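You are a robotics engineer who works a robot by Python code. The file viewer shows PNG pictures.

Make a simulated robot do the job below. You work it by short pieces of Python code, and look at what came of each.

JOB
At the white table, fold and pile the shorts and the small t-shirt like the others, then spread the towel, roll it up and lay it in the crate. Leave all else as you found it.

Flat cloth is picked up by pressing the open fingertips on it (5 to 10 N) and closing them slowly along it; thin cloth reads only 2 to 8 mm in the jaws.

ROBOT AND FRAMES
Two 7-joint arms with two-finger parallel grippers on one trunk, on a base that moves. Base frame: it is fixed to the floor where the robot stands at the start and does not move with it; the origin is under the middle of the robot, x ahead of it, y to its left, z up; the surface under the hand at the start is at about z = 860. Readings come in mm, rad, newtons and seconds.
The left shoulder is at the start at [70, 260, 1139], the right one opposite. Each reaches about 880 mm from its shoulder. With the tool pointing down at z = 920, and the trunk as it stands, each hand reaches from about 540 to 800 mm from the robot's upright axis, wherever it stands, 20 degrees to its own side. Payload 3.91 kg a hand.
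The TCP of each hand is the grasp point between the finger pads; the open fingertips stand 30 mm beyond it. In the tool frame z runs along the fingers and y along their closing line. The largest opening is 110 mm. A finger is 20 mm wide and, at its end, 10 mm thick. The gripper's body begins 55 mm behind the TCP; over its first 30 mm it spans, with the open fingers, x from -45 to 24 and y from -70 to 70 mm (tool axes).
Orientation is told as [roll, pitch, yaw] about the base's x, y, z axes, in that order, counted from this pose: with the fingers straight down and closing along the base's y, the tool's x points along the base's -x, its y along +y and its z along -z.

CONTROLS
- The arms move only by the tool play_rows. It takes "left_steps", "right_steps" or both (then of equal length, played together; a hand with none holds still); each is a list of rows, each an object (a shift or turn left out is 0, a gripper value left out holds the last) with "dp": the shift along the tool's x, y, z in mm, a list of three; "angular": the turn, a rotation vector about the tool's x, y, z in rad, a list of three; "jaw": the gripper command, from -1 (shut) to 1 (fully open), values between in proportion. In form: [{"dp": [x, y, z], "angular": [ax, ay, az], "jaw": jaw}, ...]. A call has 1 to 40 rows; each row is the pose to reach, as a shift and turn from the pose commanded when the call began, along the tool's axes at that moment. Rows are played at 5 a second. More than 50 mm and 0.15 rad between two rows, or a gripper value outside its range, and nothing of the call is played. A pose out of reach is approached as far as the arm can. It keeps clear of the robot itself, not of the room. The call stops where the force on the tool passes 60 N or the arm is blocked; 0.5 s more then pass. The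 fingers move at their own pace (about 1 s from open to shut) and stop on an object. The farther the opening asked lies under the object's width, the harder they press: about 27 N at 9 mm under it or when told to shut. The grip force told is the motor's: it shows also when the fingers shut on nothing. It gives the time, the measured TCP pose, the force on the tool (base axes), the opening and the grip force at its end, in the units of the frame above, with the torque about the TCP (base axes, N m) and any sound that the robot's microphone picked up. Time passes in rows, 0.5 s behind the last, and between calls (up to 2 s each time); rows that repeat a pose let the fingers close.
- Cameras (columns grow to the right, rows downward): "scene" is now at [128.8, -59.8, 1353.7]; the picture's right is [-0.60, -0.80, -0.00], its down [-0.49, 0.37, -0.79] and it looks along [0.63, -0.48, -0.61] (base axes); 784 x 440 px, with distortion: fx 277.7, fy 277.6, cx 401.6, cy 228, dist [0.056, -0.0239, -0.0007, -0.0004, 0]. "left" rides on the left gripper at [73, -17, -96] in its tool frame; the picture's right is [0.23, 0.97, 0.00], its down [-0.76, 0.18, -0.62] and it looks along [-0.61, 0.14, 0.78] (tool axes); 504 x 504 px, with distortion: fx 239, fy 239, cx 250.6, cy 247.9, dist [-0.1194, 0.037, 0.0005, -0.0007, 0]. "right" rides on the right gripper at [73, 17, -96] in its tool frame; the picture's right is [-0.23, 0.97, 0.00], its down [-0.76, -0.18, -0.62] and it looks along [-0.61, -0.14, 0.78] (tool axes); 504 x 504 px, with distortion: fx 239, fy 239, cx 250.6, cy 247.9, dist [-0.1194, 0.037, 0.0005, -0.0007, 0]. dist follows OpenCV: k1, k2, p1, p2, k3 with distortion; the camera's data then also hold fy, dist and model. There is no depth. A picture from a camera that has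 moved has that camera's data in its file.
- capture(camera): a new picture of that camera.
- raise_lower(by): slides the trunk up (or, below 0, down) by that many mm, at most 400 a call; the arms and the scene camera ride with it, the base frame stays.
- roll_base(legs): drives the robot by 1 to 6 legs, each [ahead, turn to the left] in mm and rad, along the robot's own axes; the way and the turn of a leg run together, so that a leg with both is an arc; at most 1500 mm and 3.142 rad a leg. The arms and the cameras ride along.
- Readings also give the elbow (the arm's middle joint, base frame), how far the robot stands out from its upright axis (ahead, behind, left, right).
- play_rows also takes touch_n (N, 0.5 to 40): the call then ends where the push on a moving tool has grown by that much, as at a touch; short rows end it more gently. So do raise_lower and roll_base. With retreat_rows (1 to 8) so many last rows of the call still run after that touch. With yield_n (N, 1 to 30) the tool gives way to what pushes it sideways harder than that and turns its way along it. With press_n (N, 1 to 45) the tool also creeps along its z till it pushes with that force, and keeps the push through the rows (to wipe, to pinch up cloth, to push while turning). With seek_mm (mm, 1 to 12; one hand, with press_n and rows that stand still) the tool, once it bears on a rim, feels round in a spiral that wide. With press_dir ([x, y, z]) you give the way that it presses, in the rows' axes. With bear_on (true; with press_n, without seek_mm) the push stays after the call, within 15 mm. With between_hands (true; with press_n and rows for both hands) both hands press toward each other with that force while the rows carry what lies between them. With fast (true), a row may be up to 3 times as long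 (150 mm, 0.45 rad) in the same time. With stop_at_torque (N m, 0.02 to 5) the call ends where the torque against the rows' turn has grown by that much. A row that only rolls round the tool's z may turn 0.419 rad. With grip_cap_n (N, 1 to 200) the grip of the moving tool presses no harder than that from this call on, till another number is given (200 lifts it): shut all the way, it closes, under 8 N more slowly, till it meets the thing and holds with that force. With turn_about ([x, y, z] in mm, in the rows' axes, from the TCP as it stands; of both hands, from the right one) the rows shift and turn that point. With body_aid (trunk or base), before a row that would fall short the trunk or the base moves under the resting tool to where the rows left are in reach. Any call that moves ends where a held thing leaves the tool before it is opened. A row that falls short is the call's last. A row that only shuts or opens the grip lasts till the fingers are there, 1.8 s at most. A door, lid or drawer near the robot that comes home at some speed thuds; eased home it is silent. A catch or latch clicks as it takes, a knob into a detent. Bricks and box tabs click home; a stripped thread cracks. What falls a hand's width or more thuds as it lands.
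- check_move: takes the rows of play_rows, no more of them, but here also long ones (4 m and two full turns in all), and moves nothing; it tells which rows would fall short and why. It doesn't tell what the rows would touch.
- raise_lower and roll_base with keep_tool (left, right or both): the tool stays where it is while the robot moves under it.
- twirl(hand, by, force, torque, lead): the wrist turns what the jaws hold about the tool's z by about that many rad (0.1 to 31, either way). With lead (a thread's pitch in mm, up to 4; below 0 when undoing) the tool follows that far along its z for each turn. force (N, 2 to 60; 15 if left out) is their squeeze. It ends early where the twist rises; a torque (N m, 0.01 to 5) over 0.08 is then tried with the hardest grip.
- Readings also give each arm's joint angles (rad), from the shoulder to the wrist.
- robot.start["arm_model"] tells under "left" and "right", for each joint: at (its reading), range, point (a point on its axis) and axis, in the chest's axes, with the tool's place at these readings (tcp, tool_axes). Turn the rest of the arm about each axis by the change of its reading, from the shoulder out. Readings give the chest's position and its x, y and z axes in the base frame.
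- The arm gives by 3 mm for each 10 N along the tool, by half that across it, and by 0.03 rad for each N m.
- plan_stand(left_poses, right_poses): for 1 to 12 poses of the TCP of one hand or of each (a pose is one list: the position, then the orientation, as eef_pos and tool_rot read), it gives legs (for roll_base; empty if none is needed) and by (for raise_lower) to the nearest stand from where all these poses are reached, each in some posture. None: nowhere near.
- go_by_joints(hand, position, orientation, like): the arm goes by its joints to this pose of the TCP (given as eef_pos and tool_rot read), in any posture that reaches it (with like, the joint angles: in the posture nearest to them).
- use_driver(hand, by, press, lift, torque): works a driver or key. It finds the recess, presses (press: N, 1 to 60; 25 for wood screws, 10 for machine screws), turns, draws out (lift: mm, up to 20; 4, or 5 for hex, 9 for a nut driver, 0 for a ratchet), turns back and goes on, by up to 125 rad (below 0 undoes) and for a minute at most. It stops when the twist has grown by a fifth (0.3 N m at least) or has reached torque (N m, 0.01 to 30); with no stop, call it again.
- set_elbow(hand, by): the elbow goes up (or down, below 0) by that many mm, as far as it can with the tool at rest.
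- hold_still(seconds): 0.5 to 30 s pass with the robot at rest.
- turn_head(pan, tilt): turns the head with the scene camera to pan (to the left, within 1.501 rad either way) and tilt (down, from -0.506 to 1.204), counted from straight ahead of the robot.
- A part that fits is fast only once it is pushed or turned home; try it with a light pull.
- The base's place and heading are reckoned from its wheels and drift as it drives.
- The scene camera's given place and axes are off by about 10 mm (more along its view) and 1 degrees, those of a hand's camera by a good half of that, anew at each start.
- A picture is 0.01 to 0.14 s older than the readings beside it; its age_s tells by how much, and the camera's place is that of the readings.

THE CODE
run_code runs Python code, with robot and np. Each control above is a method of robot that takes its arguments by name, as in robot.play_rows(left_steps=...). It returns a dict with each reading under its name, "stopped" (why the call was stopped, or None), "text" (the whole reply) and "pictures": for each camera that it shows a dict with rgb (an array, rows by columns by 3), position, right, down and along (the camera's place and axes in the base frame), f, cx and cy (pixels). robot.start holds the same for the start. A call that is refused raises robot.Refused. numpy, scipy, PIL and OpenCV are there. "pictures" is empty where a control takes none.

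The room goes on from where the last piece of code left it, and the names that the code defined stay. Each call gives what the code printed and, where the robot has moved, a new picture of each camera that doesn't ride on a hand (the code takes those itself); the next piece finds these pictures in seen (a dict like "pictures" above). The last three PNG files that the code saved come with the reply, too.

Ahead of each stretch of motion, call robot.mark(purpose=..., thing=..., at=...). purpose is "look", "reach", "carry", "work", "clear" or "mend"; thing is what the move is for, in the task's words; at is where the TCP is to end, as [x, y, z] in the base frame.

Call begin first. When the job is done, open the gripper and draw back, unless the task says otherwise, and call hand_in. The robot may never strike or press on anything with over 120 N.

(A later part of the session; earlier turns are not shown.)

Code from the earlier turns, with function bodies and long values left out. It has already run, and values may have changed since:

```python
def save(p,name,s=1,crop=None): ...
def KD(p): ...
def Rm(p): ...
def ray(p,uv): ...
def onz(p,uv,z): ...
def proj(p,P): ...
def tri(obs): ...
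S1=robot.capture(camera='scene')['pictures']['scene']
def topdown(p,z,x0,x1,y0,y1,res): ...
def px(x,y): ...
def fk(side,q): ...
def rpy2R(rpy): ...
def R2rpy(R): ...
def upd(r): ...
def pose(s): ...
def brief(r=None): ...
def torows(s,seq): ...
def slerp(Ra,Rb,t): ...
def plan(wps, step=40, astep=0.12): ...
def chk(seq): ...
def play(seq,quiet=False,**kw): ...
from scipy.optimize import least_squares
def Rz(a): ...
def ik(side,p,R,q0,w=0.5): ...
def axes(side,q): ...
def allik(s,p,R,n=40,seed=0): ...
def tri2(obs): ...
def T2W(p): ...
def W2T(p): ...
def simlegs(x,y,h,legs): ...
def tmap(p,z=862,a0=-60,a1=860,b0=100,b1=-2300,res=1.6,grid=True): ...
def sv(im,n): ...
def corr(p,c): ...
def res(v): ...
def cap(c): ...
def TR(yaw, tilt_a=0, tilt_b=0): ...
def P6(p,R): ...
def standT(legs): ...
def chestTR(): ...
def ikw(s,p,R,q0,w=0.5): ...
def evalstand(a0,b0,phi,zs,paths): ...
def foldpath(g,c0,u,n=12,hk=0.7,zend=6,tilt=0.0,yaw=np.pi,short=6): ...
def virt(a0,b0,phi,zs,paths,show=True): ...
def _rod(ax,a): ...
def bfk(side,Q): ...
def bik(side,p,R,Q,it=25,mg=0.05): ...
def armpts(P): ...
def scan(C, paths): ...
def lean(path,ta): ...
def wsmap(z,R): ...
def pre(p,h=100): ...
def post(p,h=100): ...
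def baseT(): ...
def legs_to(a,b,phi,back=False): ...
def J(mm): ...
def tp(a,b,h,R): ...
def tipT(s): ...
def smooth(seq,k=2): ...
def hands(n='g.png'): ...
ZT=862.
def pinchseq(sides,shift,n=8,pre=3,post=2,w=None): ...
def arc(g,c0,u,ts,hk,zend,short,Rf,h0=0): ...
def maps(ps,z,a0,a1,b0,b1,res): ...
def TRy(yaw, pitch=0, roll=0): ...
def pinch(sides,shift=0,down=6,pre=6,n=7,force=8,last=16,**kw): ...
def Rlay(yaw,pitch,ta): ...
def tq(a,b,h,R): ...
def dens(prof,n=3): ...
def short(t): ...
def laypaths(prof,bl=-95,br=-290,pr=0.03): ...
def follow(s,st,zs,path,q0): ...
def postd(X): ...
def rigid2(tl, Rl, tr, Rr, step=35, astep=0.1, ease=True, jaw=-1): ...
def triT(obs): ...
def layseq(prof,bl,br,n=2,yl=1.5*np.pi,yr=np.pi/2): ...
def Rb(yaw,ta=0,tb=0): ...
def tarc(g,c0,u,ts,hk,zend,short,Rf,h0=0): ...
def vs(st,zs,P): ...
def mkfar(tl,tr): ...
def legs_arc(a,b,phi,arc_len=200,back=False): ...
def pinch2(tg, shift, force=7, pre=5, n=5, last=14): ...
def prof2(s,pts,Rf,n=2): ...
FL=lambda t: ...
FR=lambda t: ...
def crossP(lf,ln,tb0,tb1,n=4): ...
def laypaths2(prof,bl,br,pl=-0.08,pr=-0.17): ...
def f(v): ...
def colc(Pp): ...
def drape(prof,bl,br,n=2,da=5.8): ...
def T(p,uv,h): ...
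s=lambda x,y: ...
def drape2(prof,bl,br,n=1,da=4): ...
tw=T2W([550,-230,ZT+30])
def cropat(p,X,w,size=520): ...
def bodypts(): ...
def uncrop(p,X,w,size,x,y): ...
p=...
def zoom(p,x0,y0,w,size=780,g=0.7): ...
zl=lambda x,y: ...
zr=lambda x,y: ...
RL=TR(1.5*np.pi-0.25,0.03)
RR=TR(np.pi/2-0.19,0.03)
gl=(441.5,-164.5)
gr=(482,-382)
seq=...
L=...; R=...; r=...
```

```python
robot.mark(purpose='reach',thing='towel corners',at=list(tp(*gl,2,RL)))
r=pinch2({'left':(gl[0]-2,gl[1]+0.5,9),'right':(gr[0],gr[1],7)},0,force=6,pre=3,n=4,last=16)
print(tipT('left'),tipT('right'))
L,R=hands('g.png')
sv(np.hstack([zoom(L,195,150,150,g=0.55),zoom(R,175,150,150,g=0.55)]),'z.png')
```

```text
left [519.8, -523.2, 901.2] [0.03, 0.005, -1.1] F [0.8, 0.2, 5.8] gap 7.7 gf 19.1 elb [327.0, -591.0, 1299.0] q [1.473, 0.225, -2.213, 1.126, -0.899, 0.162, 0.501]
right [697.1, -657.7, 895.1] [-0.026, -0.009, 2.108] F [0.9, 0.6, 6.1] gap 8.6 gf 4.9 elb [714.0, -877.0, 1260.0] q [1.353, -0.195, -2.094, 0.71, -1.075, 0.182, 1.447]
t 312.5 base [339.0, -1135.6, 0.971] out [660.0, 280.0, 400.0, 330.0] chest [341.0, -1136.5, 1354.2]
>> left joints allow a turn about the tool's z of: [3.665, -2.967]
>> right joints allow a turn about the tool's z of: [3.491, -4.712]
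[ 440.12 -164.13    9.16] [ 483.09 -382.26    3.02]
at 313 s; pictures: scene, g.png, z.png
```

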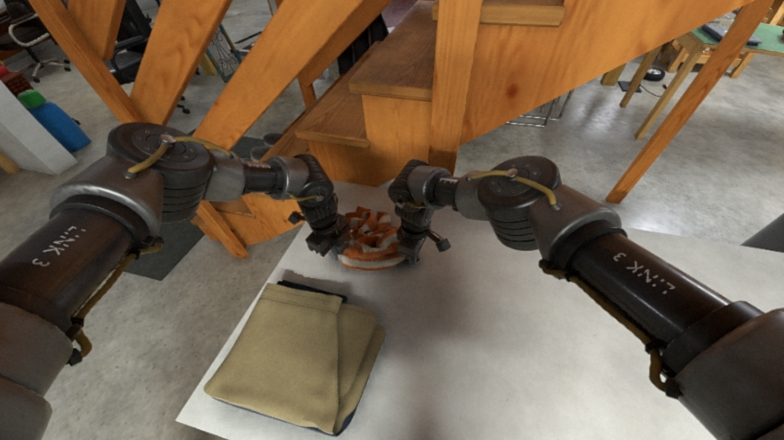

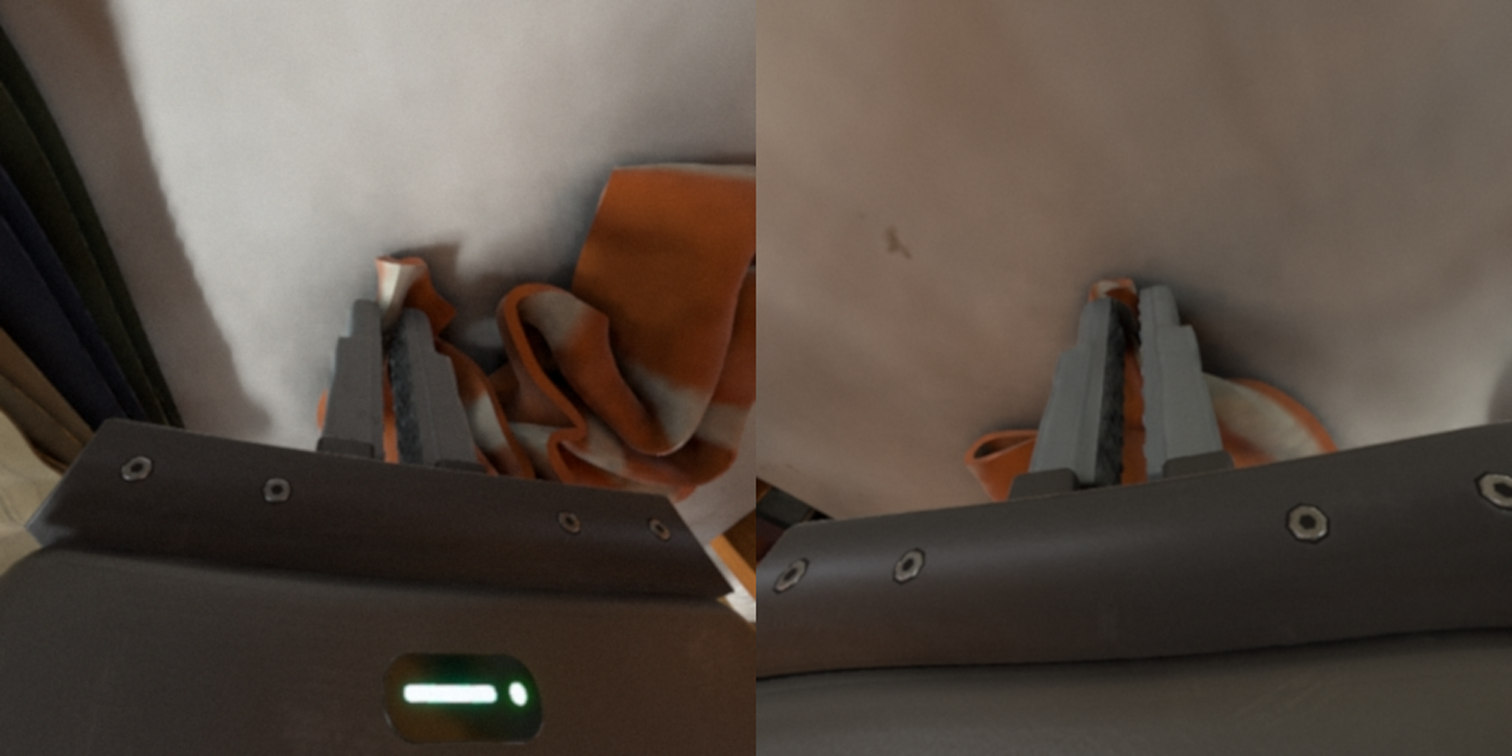

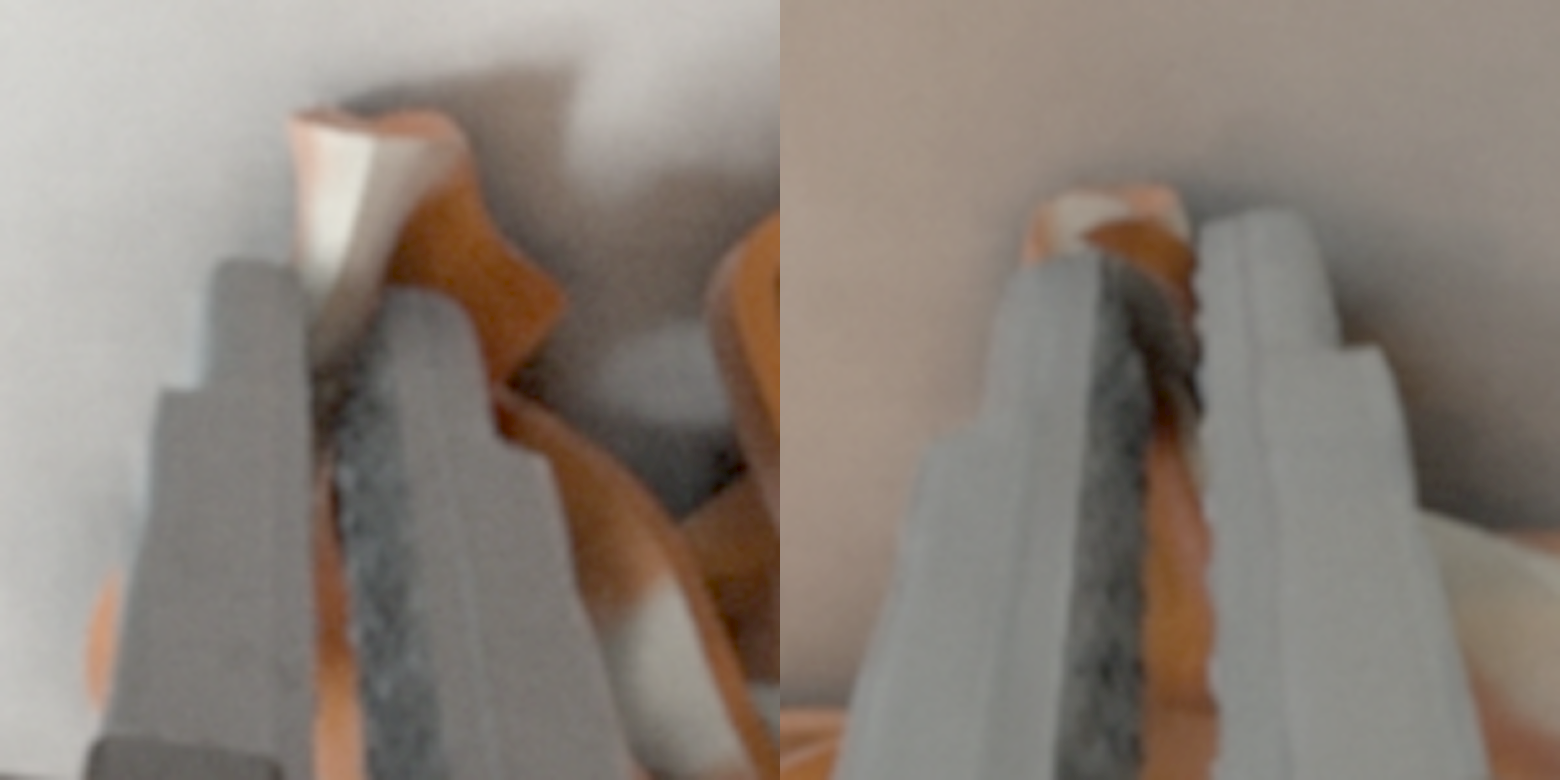

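```python
RL=TR(1.5*np.pi+0.05,0.15); RR=TR(np.pi/2+0.05,0.15)
RL1=TR(1.5*np.pi-0.1,0.05); RR1=TR(np.pi/2-0.08,0.05)
seq=smooth(plan({'left':[(tp(443,-164,60,RL1),RL1,-1),(tp(470,-200,230,RL),RL,-1)],'right':[(tp(483,-395,60,RR1),RR1,-1),(tp(490,-448,230,RR),RR,-1)]},step=[15,28]),1)
r=chk(seq)
if 'every row' in r['text']:
    robot.mark(purpose='work',thing='towel, spread it',at=list(seq['left'][-1][0]))
    r=play(seq)
    L,R=hands('g.png'); p=cap('scene'); save(p,'s.png',4,(270,100,520,320))
```

```text
check(11 rows): every row is in reach
left [563.4, -533.3, 1118.3] [0.148, 0.002, -0.792] F [0.2, 0.0, 0.0] gap 6.6 gf 16.7 elb [307.0, -587.0, 1439.0] q [1.826, 0.286, -1.99, 1.424, -1.176, 0.169, 0.963]
right [742.3, -703.9, 1119.3] [-0.15, 0.009, 2.347] F [-0.6, 0.0, 0.0] gap 4.6 gf 23.2 elb [815.0, -931.0, 1455.0] q [1.868, 0.11, -2.016, 1.506, -1.189, 0.171, 1.58]
t 315.6 base [339.0, -1135.6, 0.971] out [670.0, 280.0, 420.0, 350.0] chest [341.5, -1135.3, 1357.1]
>> left joints allow a turn about the tool's z of: [4.189, -2.094]
>> right joints allow a turn about the tool's z of: [1.396, -4.712]
at 317 s; pictures: scene, g.png, s.png
```

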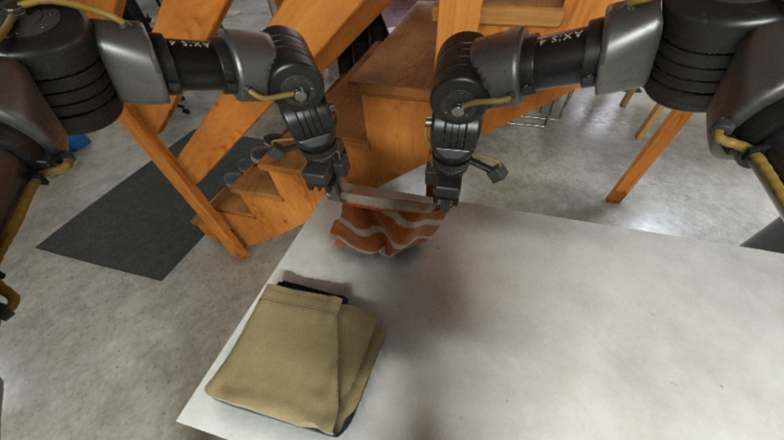

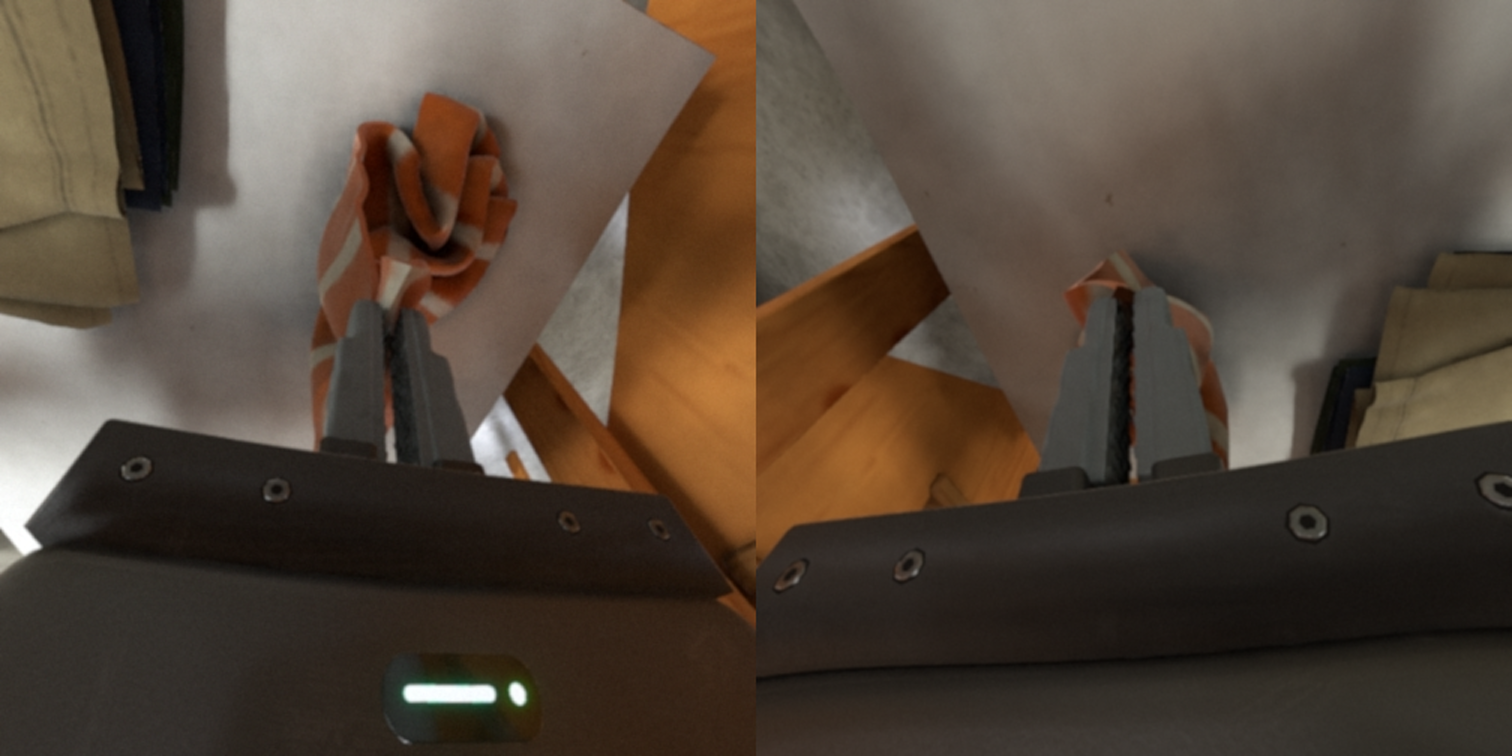

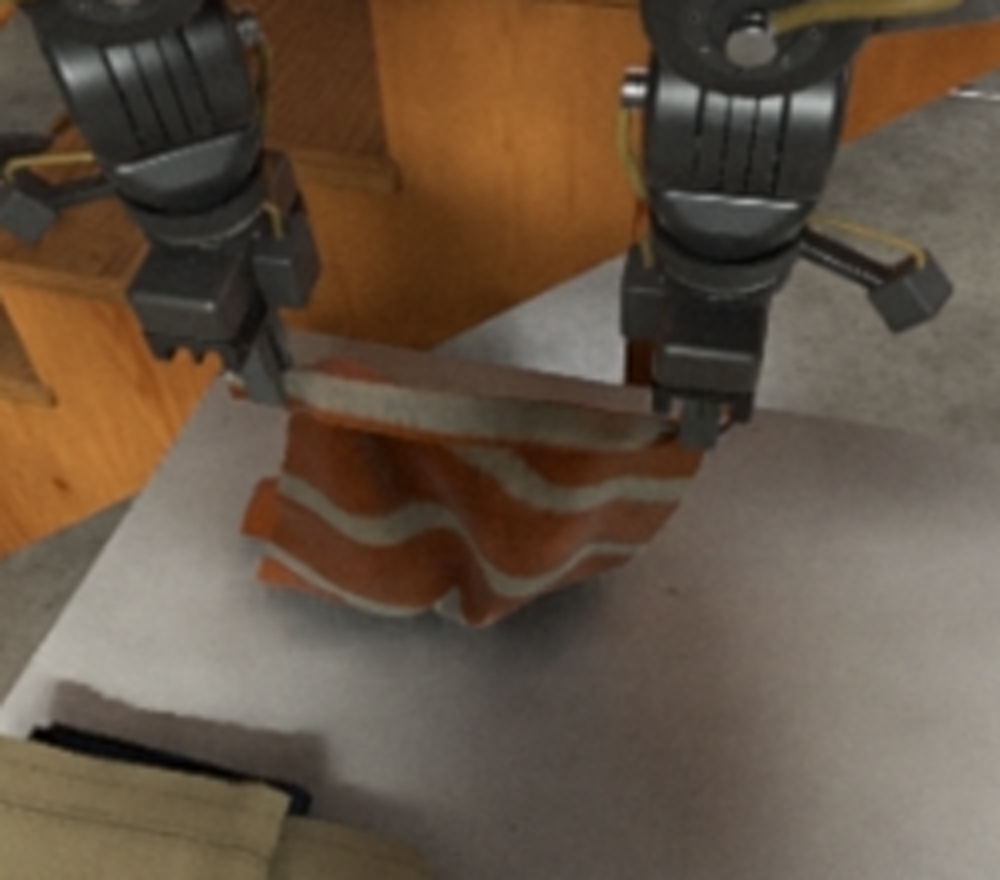

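```python
def two(a,b,h,t,w=250,psi=0,pl=0.0,pr=0.0):
    d=np.array([-np.sin(psi),np.cos(psi)])*w/2
    A=Rz(psi)@Rlay(1.5*np.pi,pl,t);B=Rz(psi)@Rlay(np.pi/2,pr,t)
    return (tp(a+d[0],b+d[1],h,A),A),(tp(a-d[0],b-d[1],h,B),B)
def twoseq(prof,n=3,jaw=-1,first=False):
    seq={'left':[],'right':[]}
    for row in dens(prof,n)[0 if first else 1:]:
        l,r_=two(*row); seq['left'].append((*l,jaw)); seq['right'].append((*r_,jaw))
    return seq
for top,t in ((520,0.6),(560,0.8),(620,0.9),(620,1.1)):
    sq=twoseq([(480,-324,230,0.15,249,0.07),(490,-340,330,0.35,250,0.1),(500,-365,430,(t+0.35)/2,250,0.14),(510,-390,top,t,250,0.2)],4); r=chk(sq)
```

```text
check(12 rows): every row is in reach
check(12 rows): every row is in reach
check(12 rows): every row is in reach
check(12 rows): every row is in reach
at 317 s; pictures: scene
```

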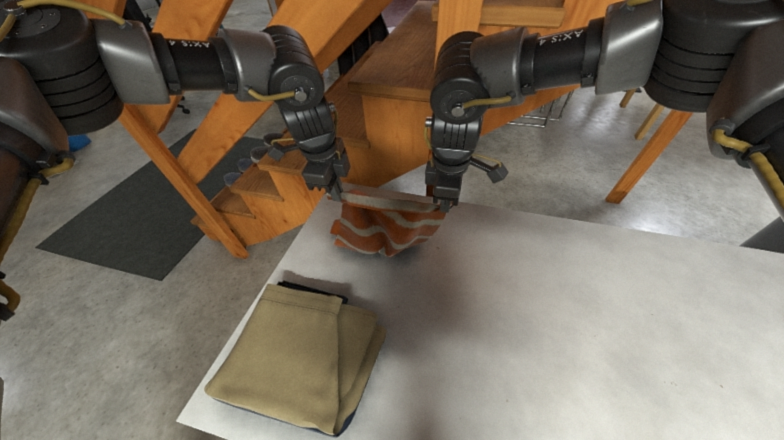

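```python
sq=twoseq([(480,-324,230,0.15,249,0.07),(490,-340,330,0.35,250,0.1),(500,-365,450,0.58,250,0.14),(510,-390,580,0.8,250,0.2)],4)
robot.mark(purpose='work',thing='towel, spread it',at=list(sq['left'][-1][0]))
r=play(sq)
L,R=hands('g.png'); p=cap('scene'); save(p,'s.png',2)
```

```text
left [608.6, -586.1, 1463.0] [0.803, -0.007, -0.644] F [0.4, -0.9, -0.5] gap 6.4 gf 15.3 elb [259.0, -707.0, 1649.9] q [2.491, 0.211, -1.934, 1.658, -1.19, 0.089, 1.421]
right [809.1, -736.5, 1463.0] [-0.796, 0.0, 2.496] F [-0.8, -0.8, 0.4] gap 4.4 gf 22.8 elb [794.0, -1102.0, 1656.0] q [2.557, 0.325, -2.016, 1.768, -1.192, 0.099, 1.45]
t 320.8 base [339.0, -1135.6, 0.971] out [640.0, 280.0, 380.0, 420.0] chest [341.5, -1135.0, 1356.9]
>> left joints allow a turn about the tool's z of: [4.538, -1.571]
>> right joints allow a turn about the tool's z of: [1.571, -4.538]
at 322 s; pictures: scene, g.png, s.png
```

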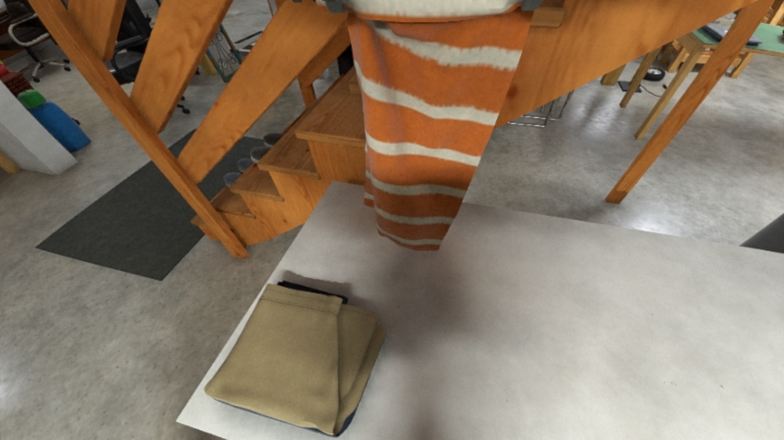

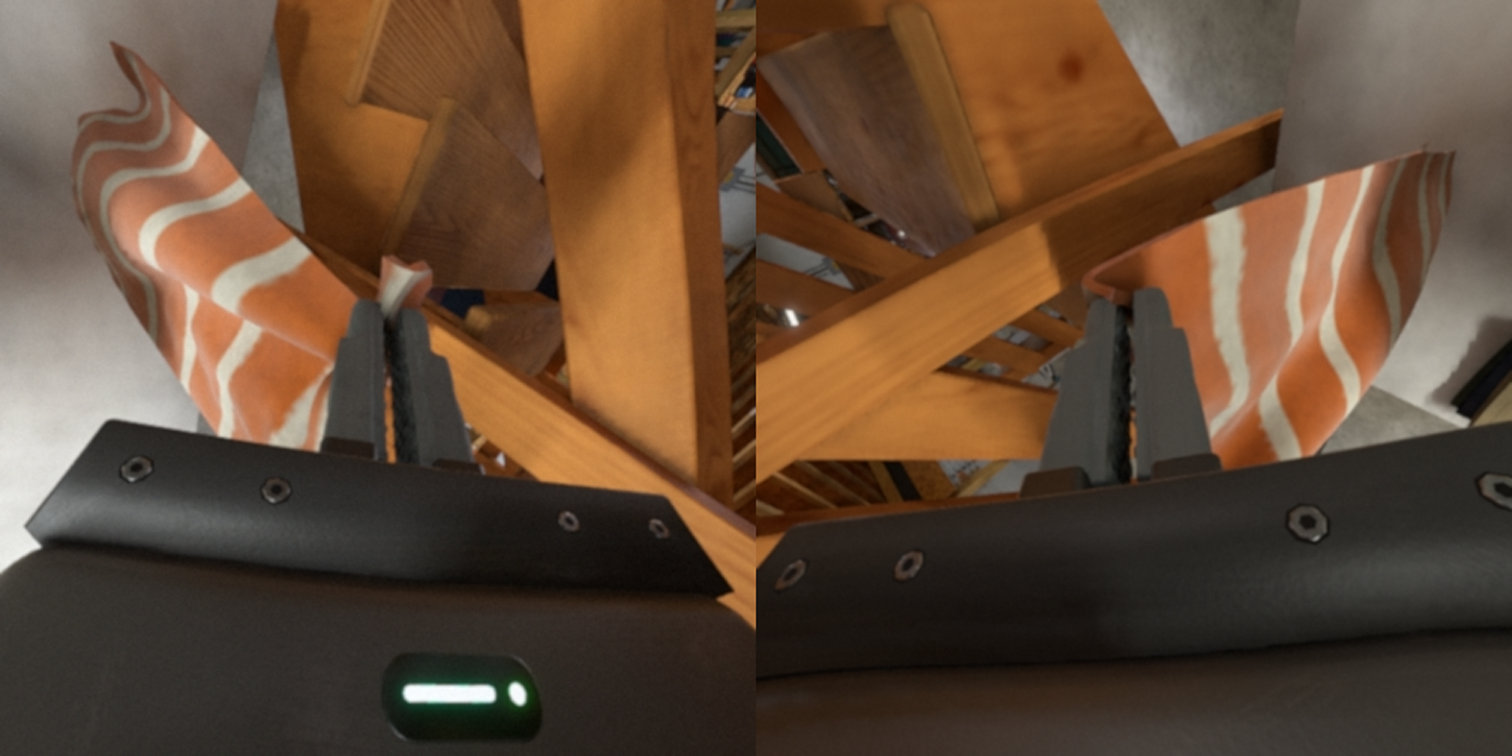

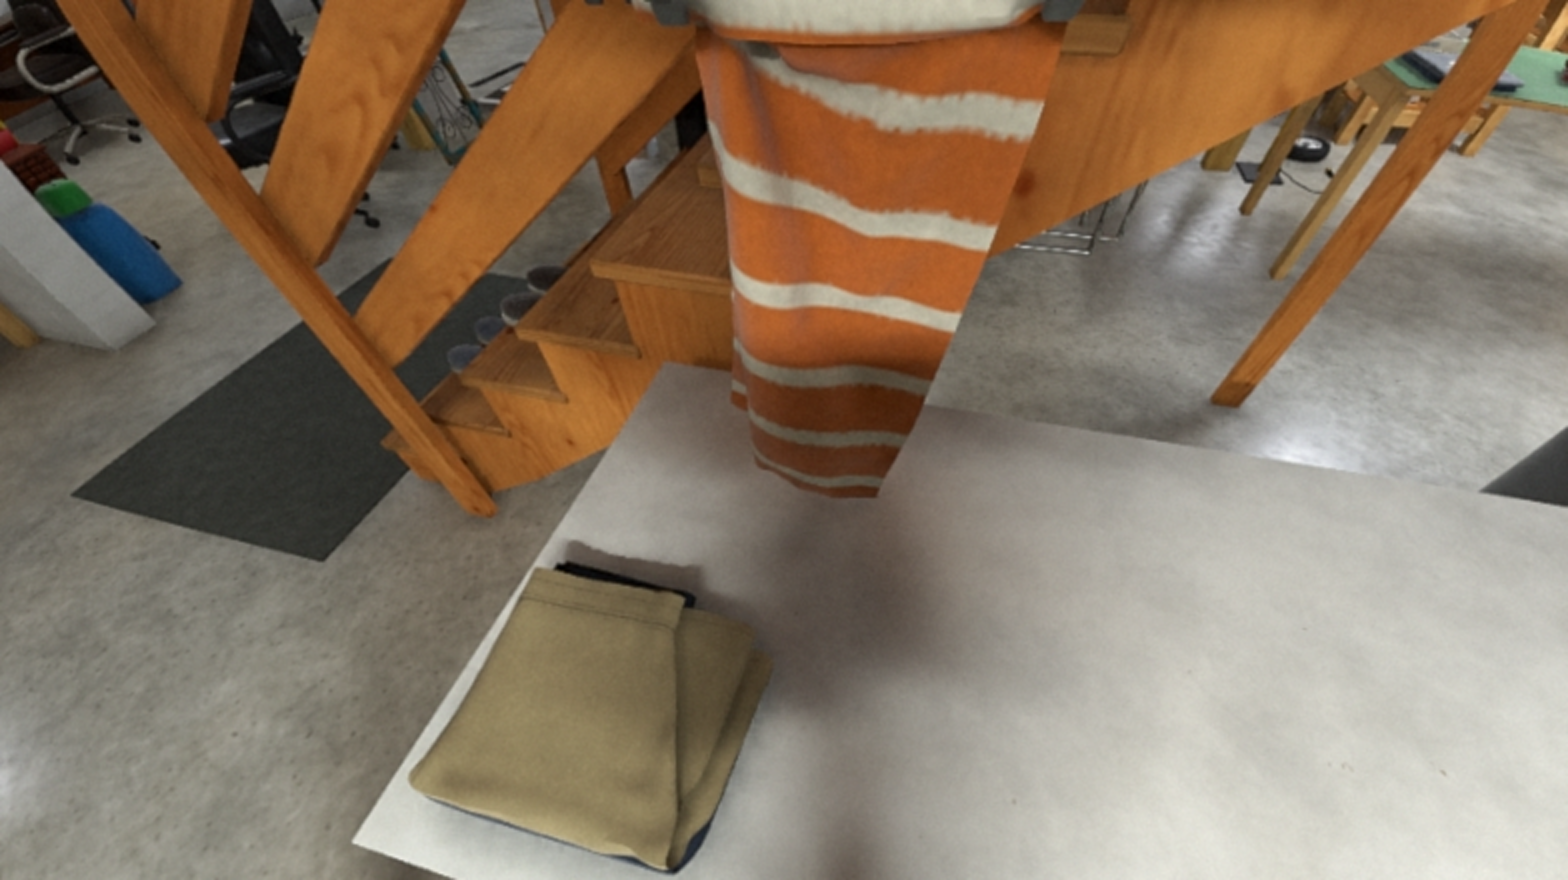

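```python
print('right bottom',triT([(p,(439,248.5)),(R,((1455-756)/1.5,152/1.5))]),triT([(p,(439,248.5)),(R,((1425-756)/1.5,150/1.5))]))
print('left bottom',triT([(p,(366,202)),(L,(111/1.5,41/1.5))]))
for a_,b_ in [((1040,118),(1222,215)),((993,237),(1315,185)),((958,322),(1367,168))]:
    print(triT([(p,(a_[0]/2,a_[1]/2)),(R,((b_[0]-756)/1.5,b_[1]/1.5))]))
for a_,b_ in [((712,135),(300,245)),((730,270),(243,187)),((733,345),(200,135))]:
    print(triT([(p,(a_[0]/2,a_[1]/2)),(L,(b_[0]/1.5,b_[1]/1.5))]))
print(tipT('left'),tipT('right'))
sv(np.hstack([zoom(L,30,10,300),zoom(R,200,60,300)]),'z.png')
```

```text
right bottom (array([ 503., -449.,   55.]), array([5.4, 5.4])) (array([ 538., -442.,   11.]), array([0., 0.]))
left bottom (array([ 520., -212.,  157.]), array([24.7, 24.7]))
(array([ 540., -522.,  514.]), array([4.1, 4.1]))
(array([ 532., -511.,  424.]), array([4.3, 4.3]))
(array([ 527., -499.,  337.]), array([4.7, 4.7]))
(array([ 509., -265.,  497.]), array([0.2, 0.2]))
(array([ 544., -257.,  359.]), array([7.5, 7.5]))
(array([ 560., -238.,  240.]), array([3.5, 3.5]))
[ 484.93 -265.92  580.09] [ 534.59 -511.48  580.01]
at 322 s; pictures: z.png
```

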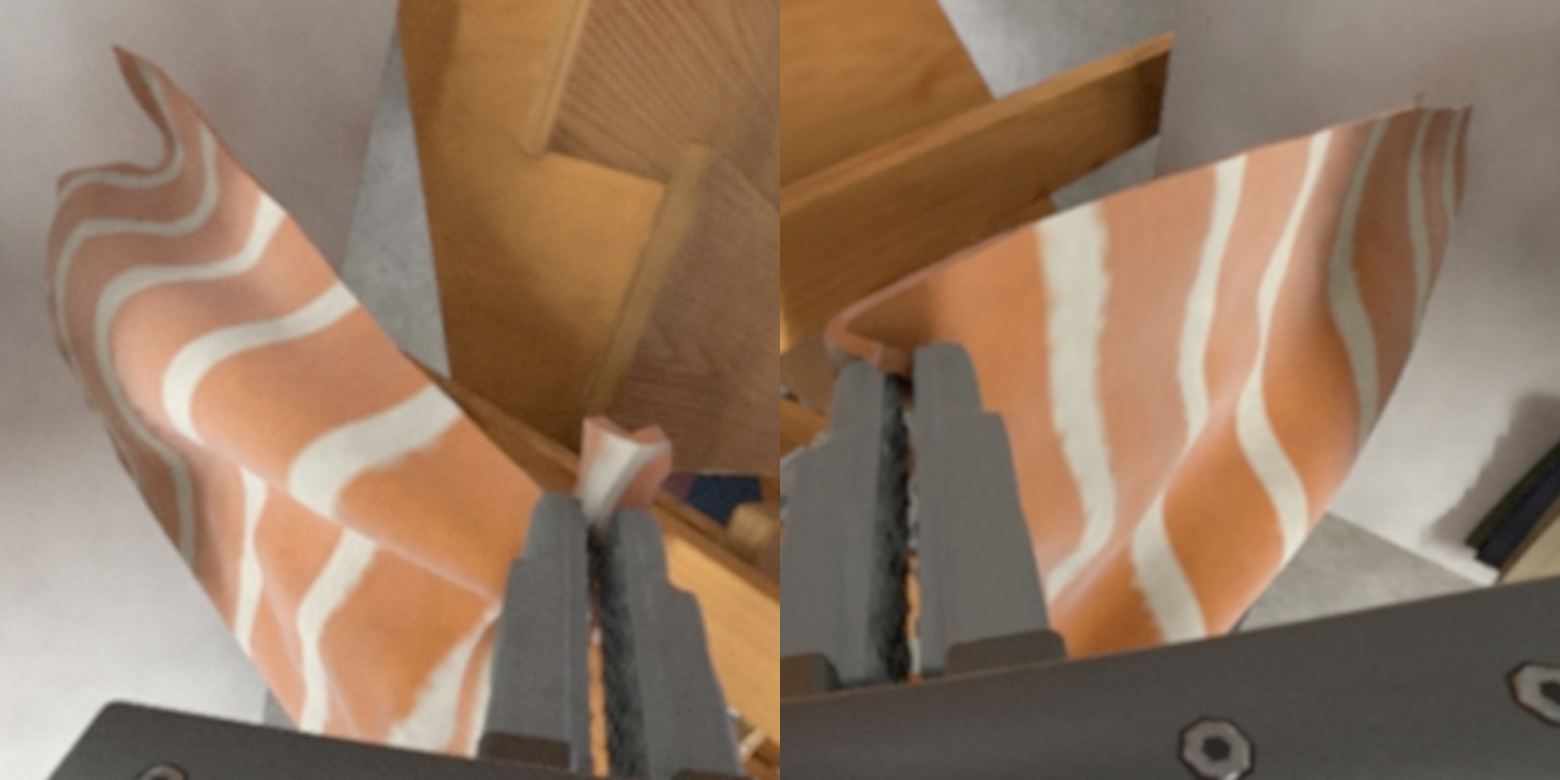

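```python
def two(a,b,h,t,w=250,psi=0,dh=0,pl=0.0,pr=0.0):
    d=np.array([-np.sin(psi),np.cos(psi)])*w/2
    A=Rz(psi)@Rlay(1.5*np.pi,pl,t);B=Rz(psi)@Rlay(np.pi/2,pr,t)
    return (tp(a+d[0],b+d[1],h-dh,A),A),(tp(a-d[0],b-d[1],h,B),B)
def twoP(prof,n=3):
    P={'left':[],'right':[]}
    for row in dens(prof,n):
        l,r_=two(*row); P['left'].append((W2T(l[0]),l[1])); P['right'].append((W2T(r_[0]),r_[1]))
    return P
B0=-1300
P1=twoP([(540,B0-35,580,0.8,250,0,0),(730,B0,570,0.95,240,0,70),(690,B0,500,0.9,240,0,70),(560,B0,390,0.7,240,0,70),(430,B0,280,0.45,240,0,70)])
for a0 in (-70,-90,-110): print(a0,vs((a0,B0,0),1357,P1))
P2=twoP([(430,B0,280,0.45,240,0,70),(300,B0,170,0.3,240,0,70),(200,B0,75,0.1,240,0,70),(160,B0,5,0.0,250,-0.28,0)])
for a0 in (-250,-300,-330): print(a0,vs((a0,B0,0),1357,P2))
def f(v): return simlegs(*baseT(),[[-200,-0.55],[0,v[0]],[v[1],0],[330,0-(baseT()[2]-0.55+v[0])]])[-1][:2]-[-95,B0]
v=least_squares(f,[-1.2,600]).x; lg=[[-200.,-0.55],[0.,float(v[0])],[float(v[1]),0.],[330.,float(-(baseT()[2]-0.55+v[0]))]]
Pp=simlegs(*baseT(),lg); print(np.round(lg,2).tolist(),colc(Pp),Pp[19].round(2))
B_=bodypts(); X=np.array([(Rz(h)@B_.T).T+[x,y,0] for x,y,h in Pp]); print(postd(X),X[...,0].min())
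```

```text
-70 every row is in reach
-90 every row is in reach
-110 every row is in reach
-250 every row is in reach
-300 every row is in reach
-330 every row is in reach
[[-200.0, -0.55], [0.0, -1.27], [593.24, 0.0], [330.0, 1.58]] 127.24436306542218 [-298.04 -495.91   -0.31]
524.4811222639353 -660.6425622133064
at 325 s; pictures: scene
```

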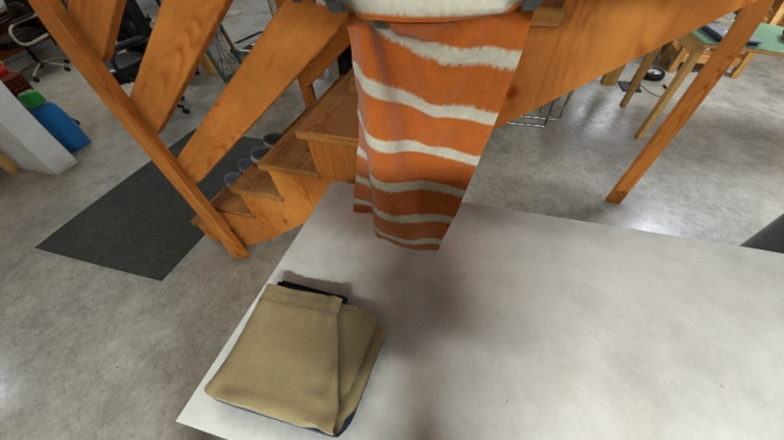

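```python
sq=twoseq([(510,-390,580,0.8,250,0.2,0),(508,-390,615,0.85,247,0.21,35),(505,-388,650,0.9,240,0.23,70)],2); r=chk(sq)
if 'every row' in r['text']:
    robot.mark(purpose='carry',thing='towel, to the free part of the table',at=list(T2W([520,B0,ZT+600])))
    r=play(sq,quiet=True)
    r=upd(robot.roll_base(legs=lg)); brief(r)
    print(baseT(),tipT('left'),tipT('right'))
    L,R=hands('g.png'); p=cap('scene'); save(p,'s.png',2)
    sv(tmap(p,ZT,-60,820,-700,-2100,1.0),'m.png')
```

```text
check(4 rows): every row is in reach
left [1257.8, -1248.6, 1461.3] [0.897, 0.0, -0.833] F [-0.1, -0.9, -0.6] gap 5.3 gf 27.1 elb [895.0, -1286.0, 1654.0] q [2.506, 0.201, -1.925, 1.763, -1.218, -0.028, 1.545]
right [1419.0, -1426.2, 1530.4] [-0.902, 0.0, 2.311] F [-1.2, -0.4, 0.5] gap 2.9 gf 19.1 elb [1311.0, -1798.0, 1673.0] q [2.634, 0.318, -1.984, 1.686, -1.197, 0.11, 1.36]
t 340.7 base [881.1, -1715.2, 0.745] out [620.0, 280.0, 370.0, 420.0] chest [881.7, -1715.7, 1357.2]
>> cut short: leg 4
[  -83.05 -1295.54     0.02] [  531.86 -1196.3    580.58] [  534.34 -1436.07   649.8 ]
at 342 s; pictures: scene, g.png, s.png, m.png
```

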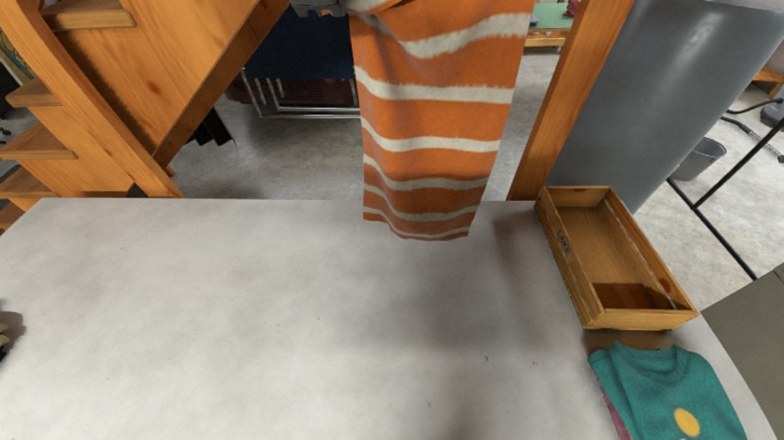

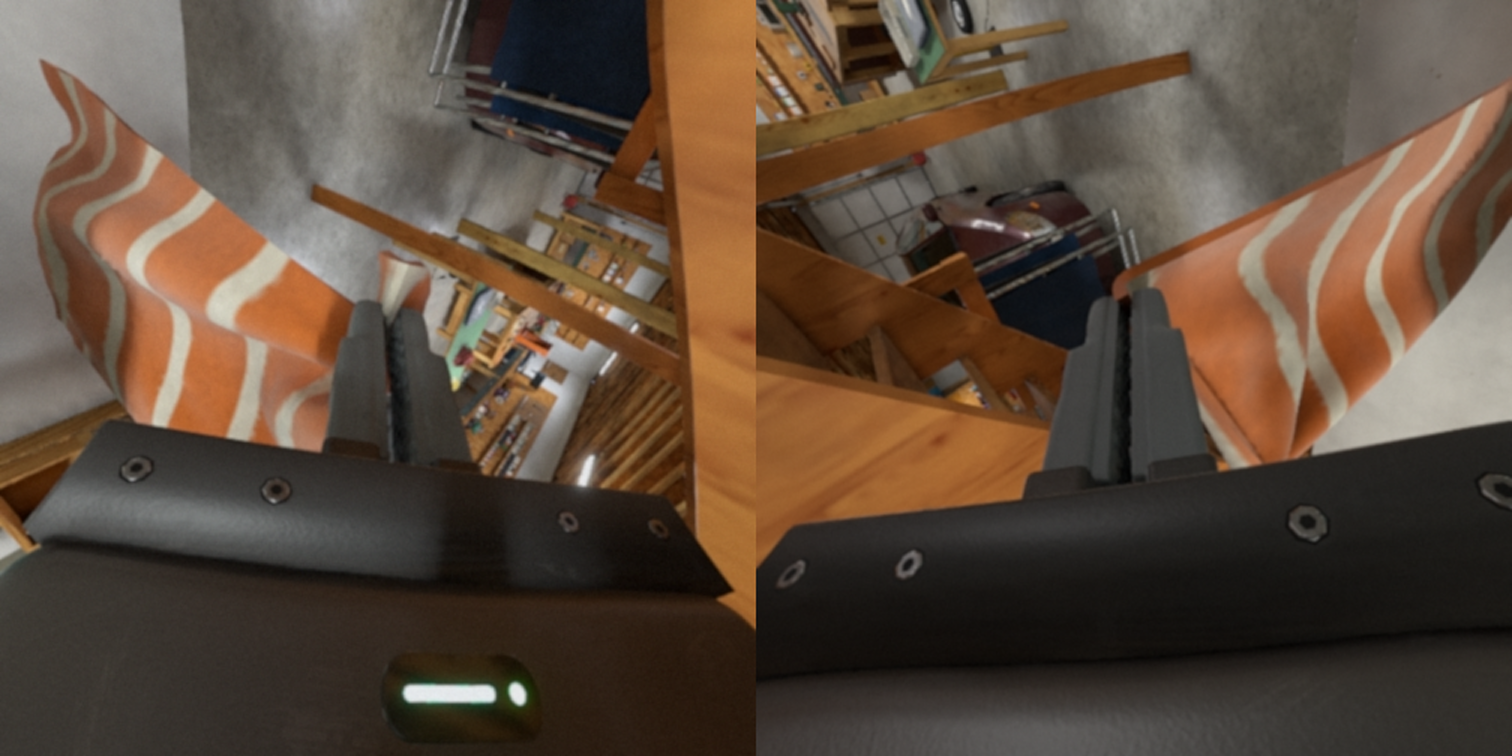

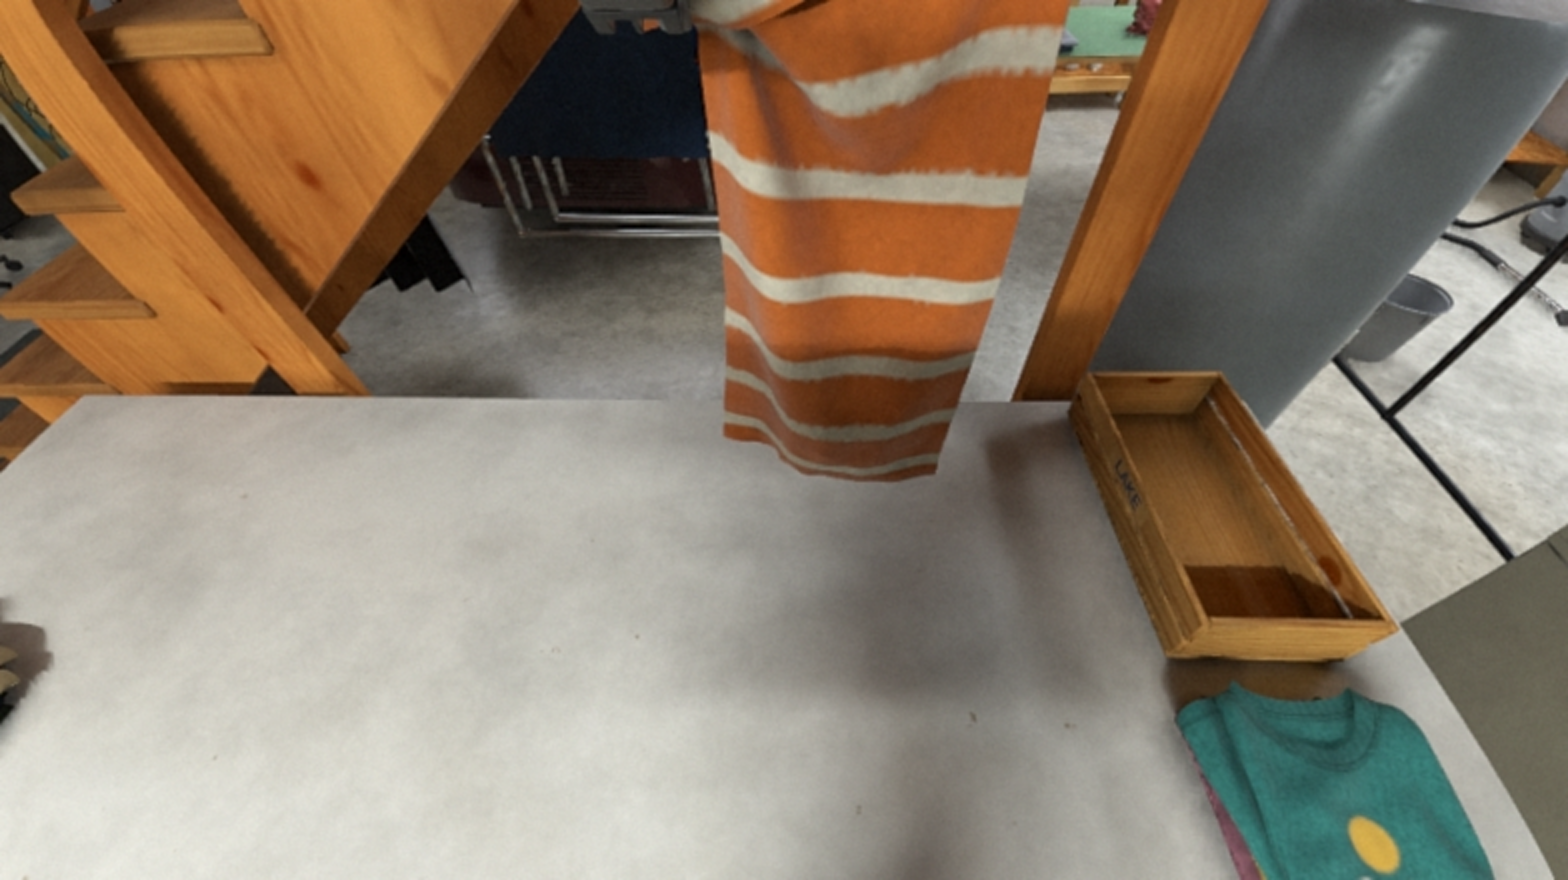

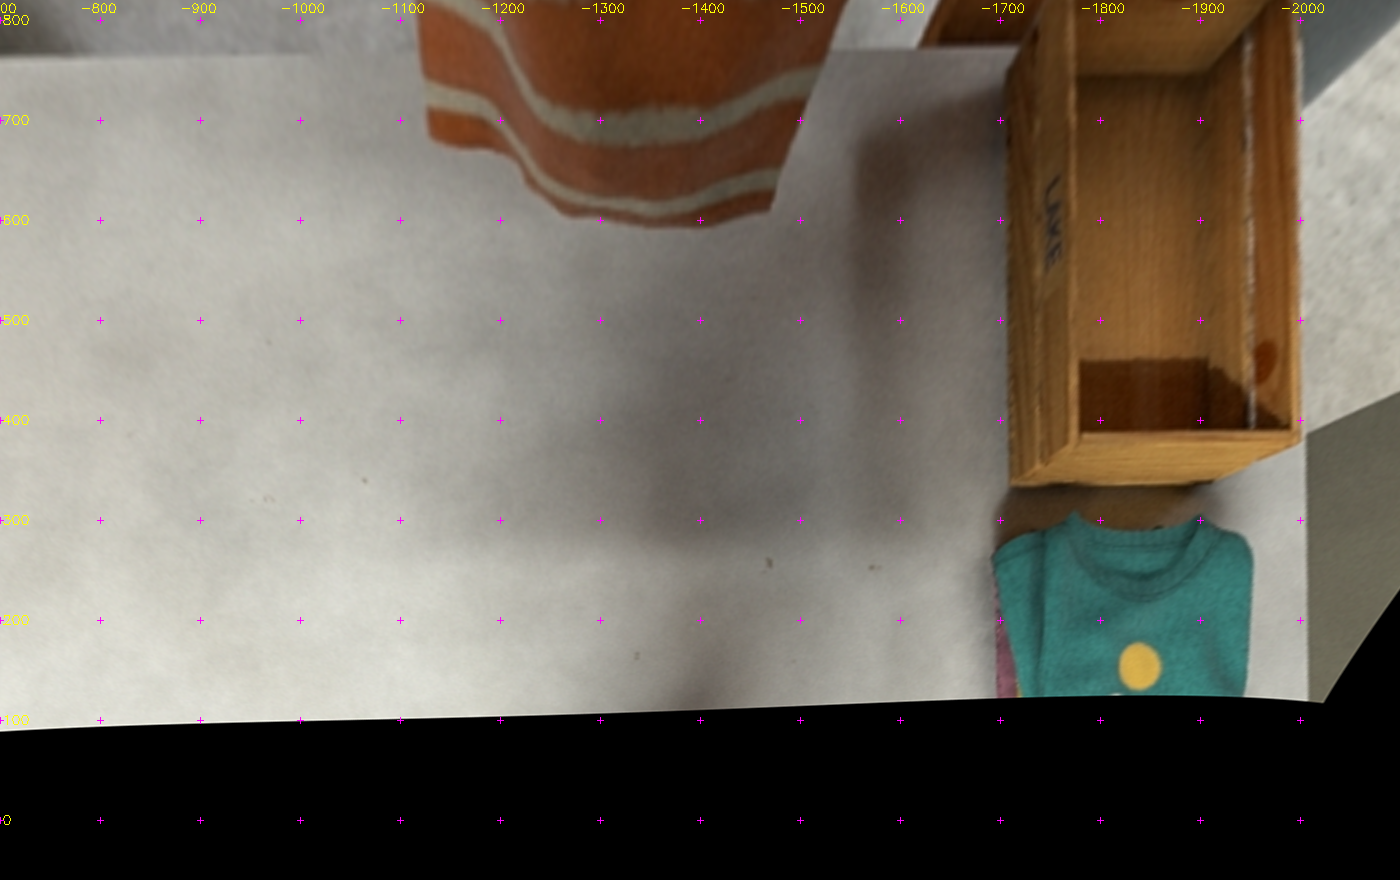

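```python
print('left bottom',triT([(p,(362.5,217.5)),(L,(41/1.5,59/1.5))]))
for a_,b_ in [((1055,48),(1300,203)),((1023,191),(1405,145)),((997,288),(1472,105))]:
    print(triT([(p,(a_[0]/2,a_[1]/2)),(R,((b_[0]-756)/1.5,b_[1]/1.5))]))
for a_,b_ in [((711,148),(275,250)),((721,248),(207,196)),((725,318),(155,153)),((726,374),(112,114))]:
    print(triT([(p,(a_[0]/2,a_[1]/2)),(L,(b_[0]/1.5,b_[1]/1.5))]))
for h in (80,100,120): print(h,T(p,[(468,237),(435,241),(405,238)],h).tolist())
```

```text
left bottom (array([  558., -1160.,   135.]), array([5.8, 5.8]))
(array([  519., -1447.,   562.]), array([4.6, 4.6]))
(array([  510., -1451.,   474.]), array([4.8, 4.8]))
(array([  507., -1453.,   391.]), array([5.2, 5.2]))
(array([  547., -1201.,   496.]), array([1.5, 1.5]))
(array([  559., -1197.,   404.]), array([2.9, 2.9]))
(array([  564., -1188.,   320.]), array([1.3, 1.3]))
(array([  569., -1177.,   235.]), array([0.7, 0.7]))
80 [[544.0, -1451.0], [528.0, -1360.0], [537.0, -1278.0]]
100 [[528.0, -1446.0], [513.0, -1358.0], [521.0, -1279.0]]
120 [[512.0, -1440.0], [497.0, -1356.0], [505.0, -1279.0]]
at 342 s; pictures: none, as the robot has not moved
```

```python
pr=[(533,-1316,650,0.9,240,0.01,70),(600,-1312,637,0.9,239,0,72),(665,-1308,615,0.92,238,0,74),(715,-1305,585,0.92,238,0,76),(732,-1305,555,0.92,238,0,76),(712,-1305,528,0.9,238,0,76),(660,-1305,490,0.85,238,0,76),(600,-1305,440,0.78,238,0,76),(540,-1305,385,0.68,238,0,76),(480,-1305,328,0.55,238,0,76),(430,-1305,280,0.45,238,0,76)]
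sq=twoseq(pr,3); r=chk(sq)
if 'every row' in r['text']:
    robot.mark(purpose='work',thing='towel, spread it',at=list(sq['left'][-1][0]))
    r=play(sq)
    L,R=hands('g.png'); p=cap('scene'); save(p,'s.png',2)
```

```text
check(30 rows): every row is in reach
left [1183.8, -1302.9, 1093.1] [0.449, 0.0, -0.841] F [0.0, -0.3, -0.1] gap 5.3 gf 26.4 elb [1005.0, -1214.0, 1471.0] q [1.92, 0.136, -2.133, 2.091, -1.096, -0.365, 1.878]
right [1342.0, -1480.7, 1168.9] [-0.45, 0.0, 2.299] F [-0.4, -0.4, 0.3] gap 2.9 gf 18.6 elb [1397.0, -1691.0, 1538.0] q [2.122, 0.258, -2.11, 2.208, -1.1, -0.213, 1.888]
t 351.2 base [881.1, -1715.2, 0.745] out [530.0, 280.0, 360.0, 410.0] chest [882.0, -1716.3, 1356.9]
>> left joints allow a turn about the tool's z of: [4.887, -1.047]
>> right joints allow a turn about the tool's z of: [1.047, -4.887]
at 352 s; pictures: scene, g.png, s.png
```

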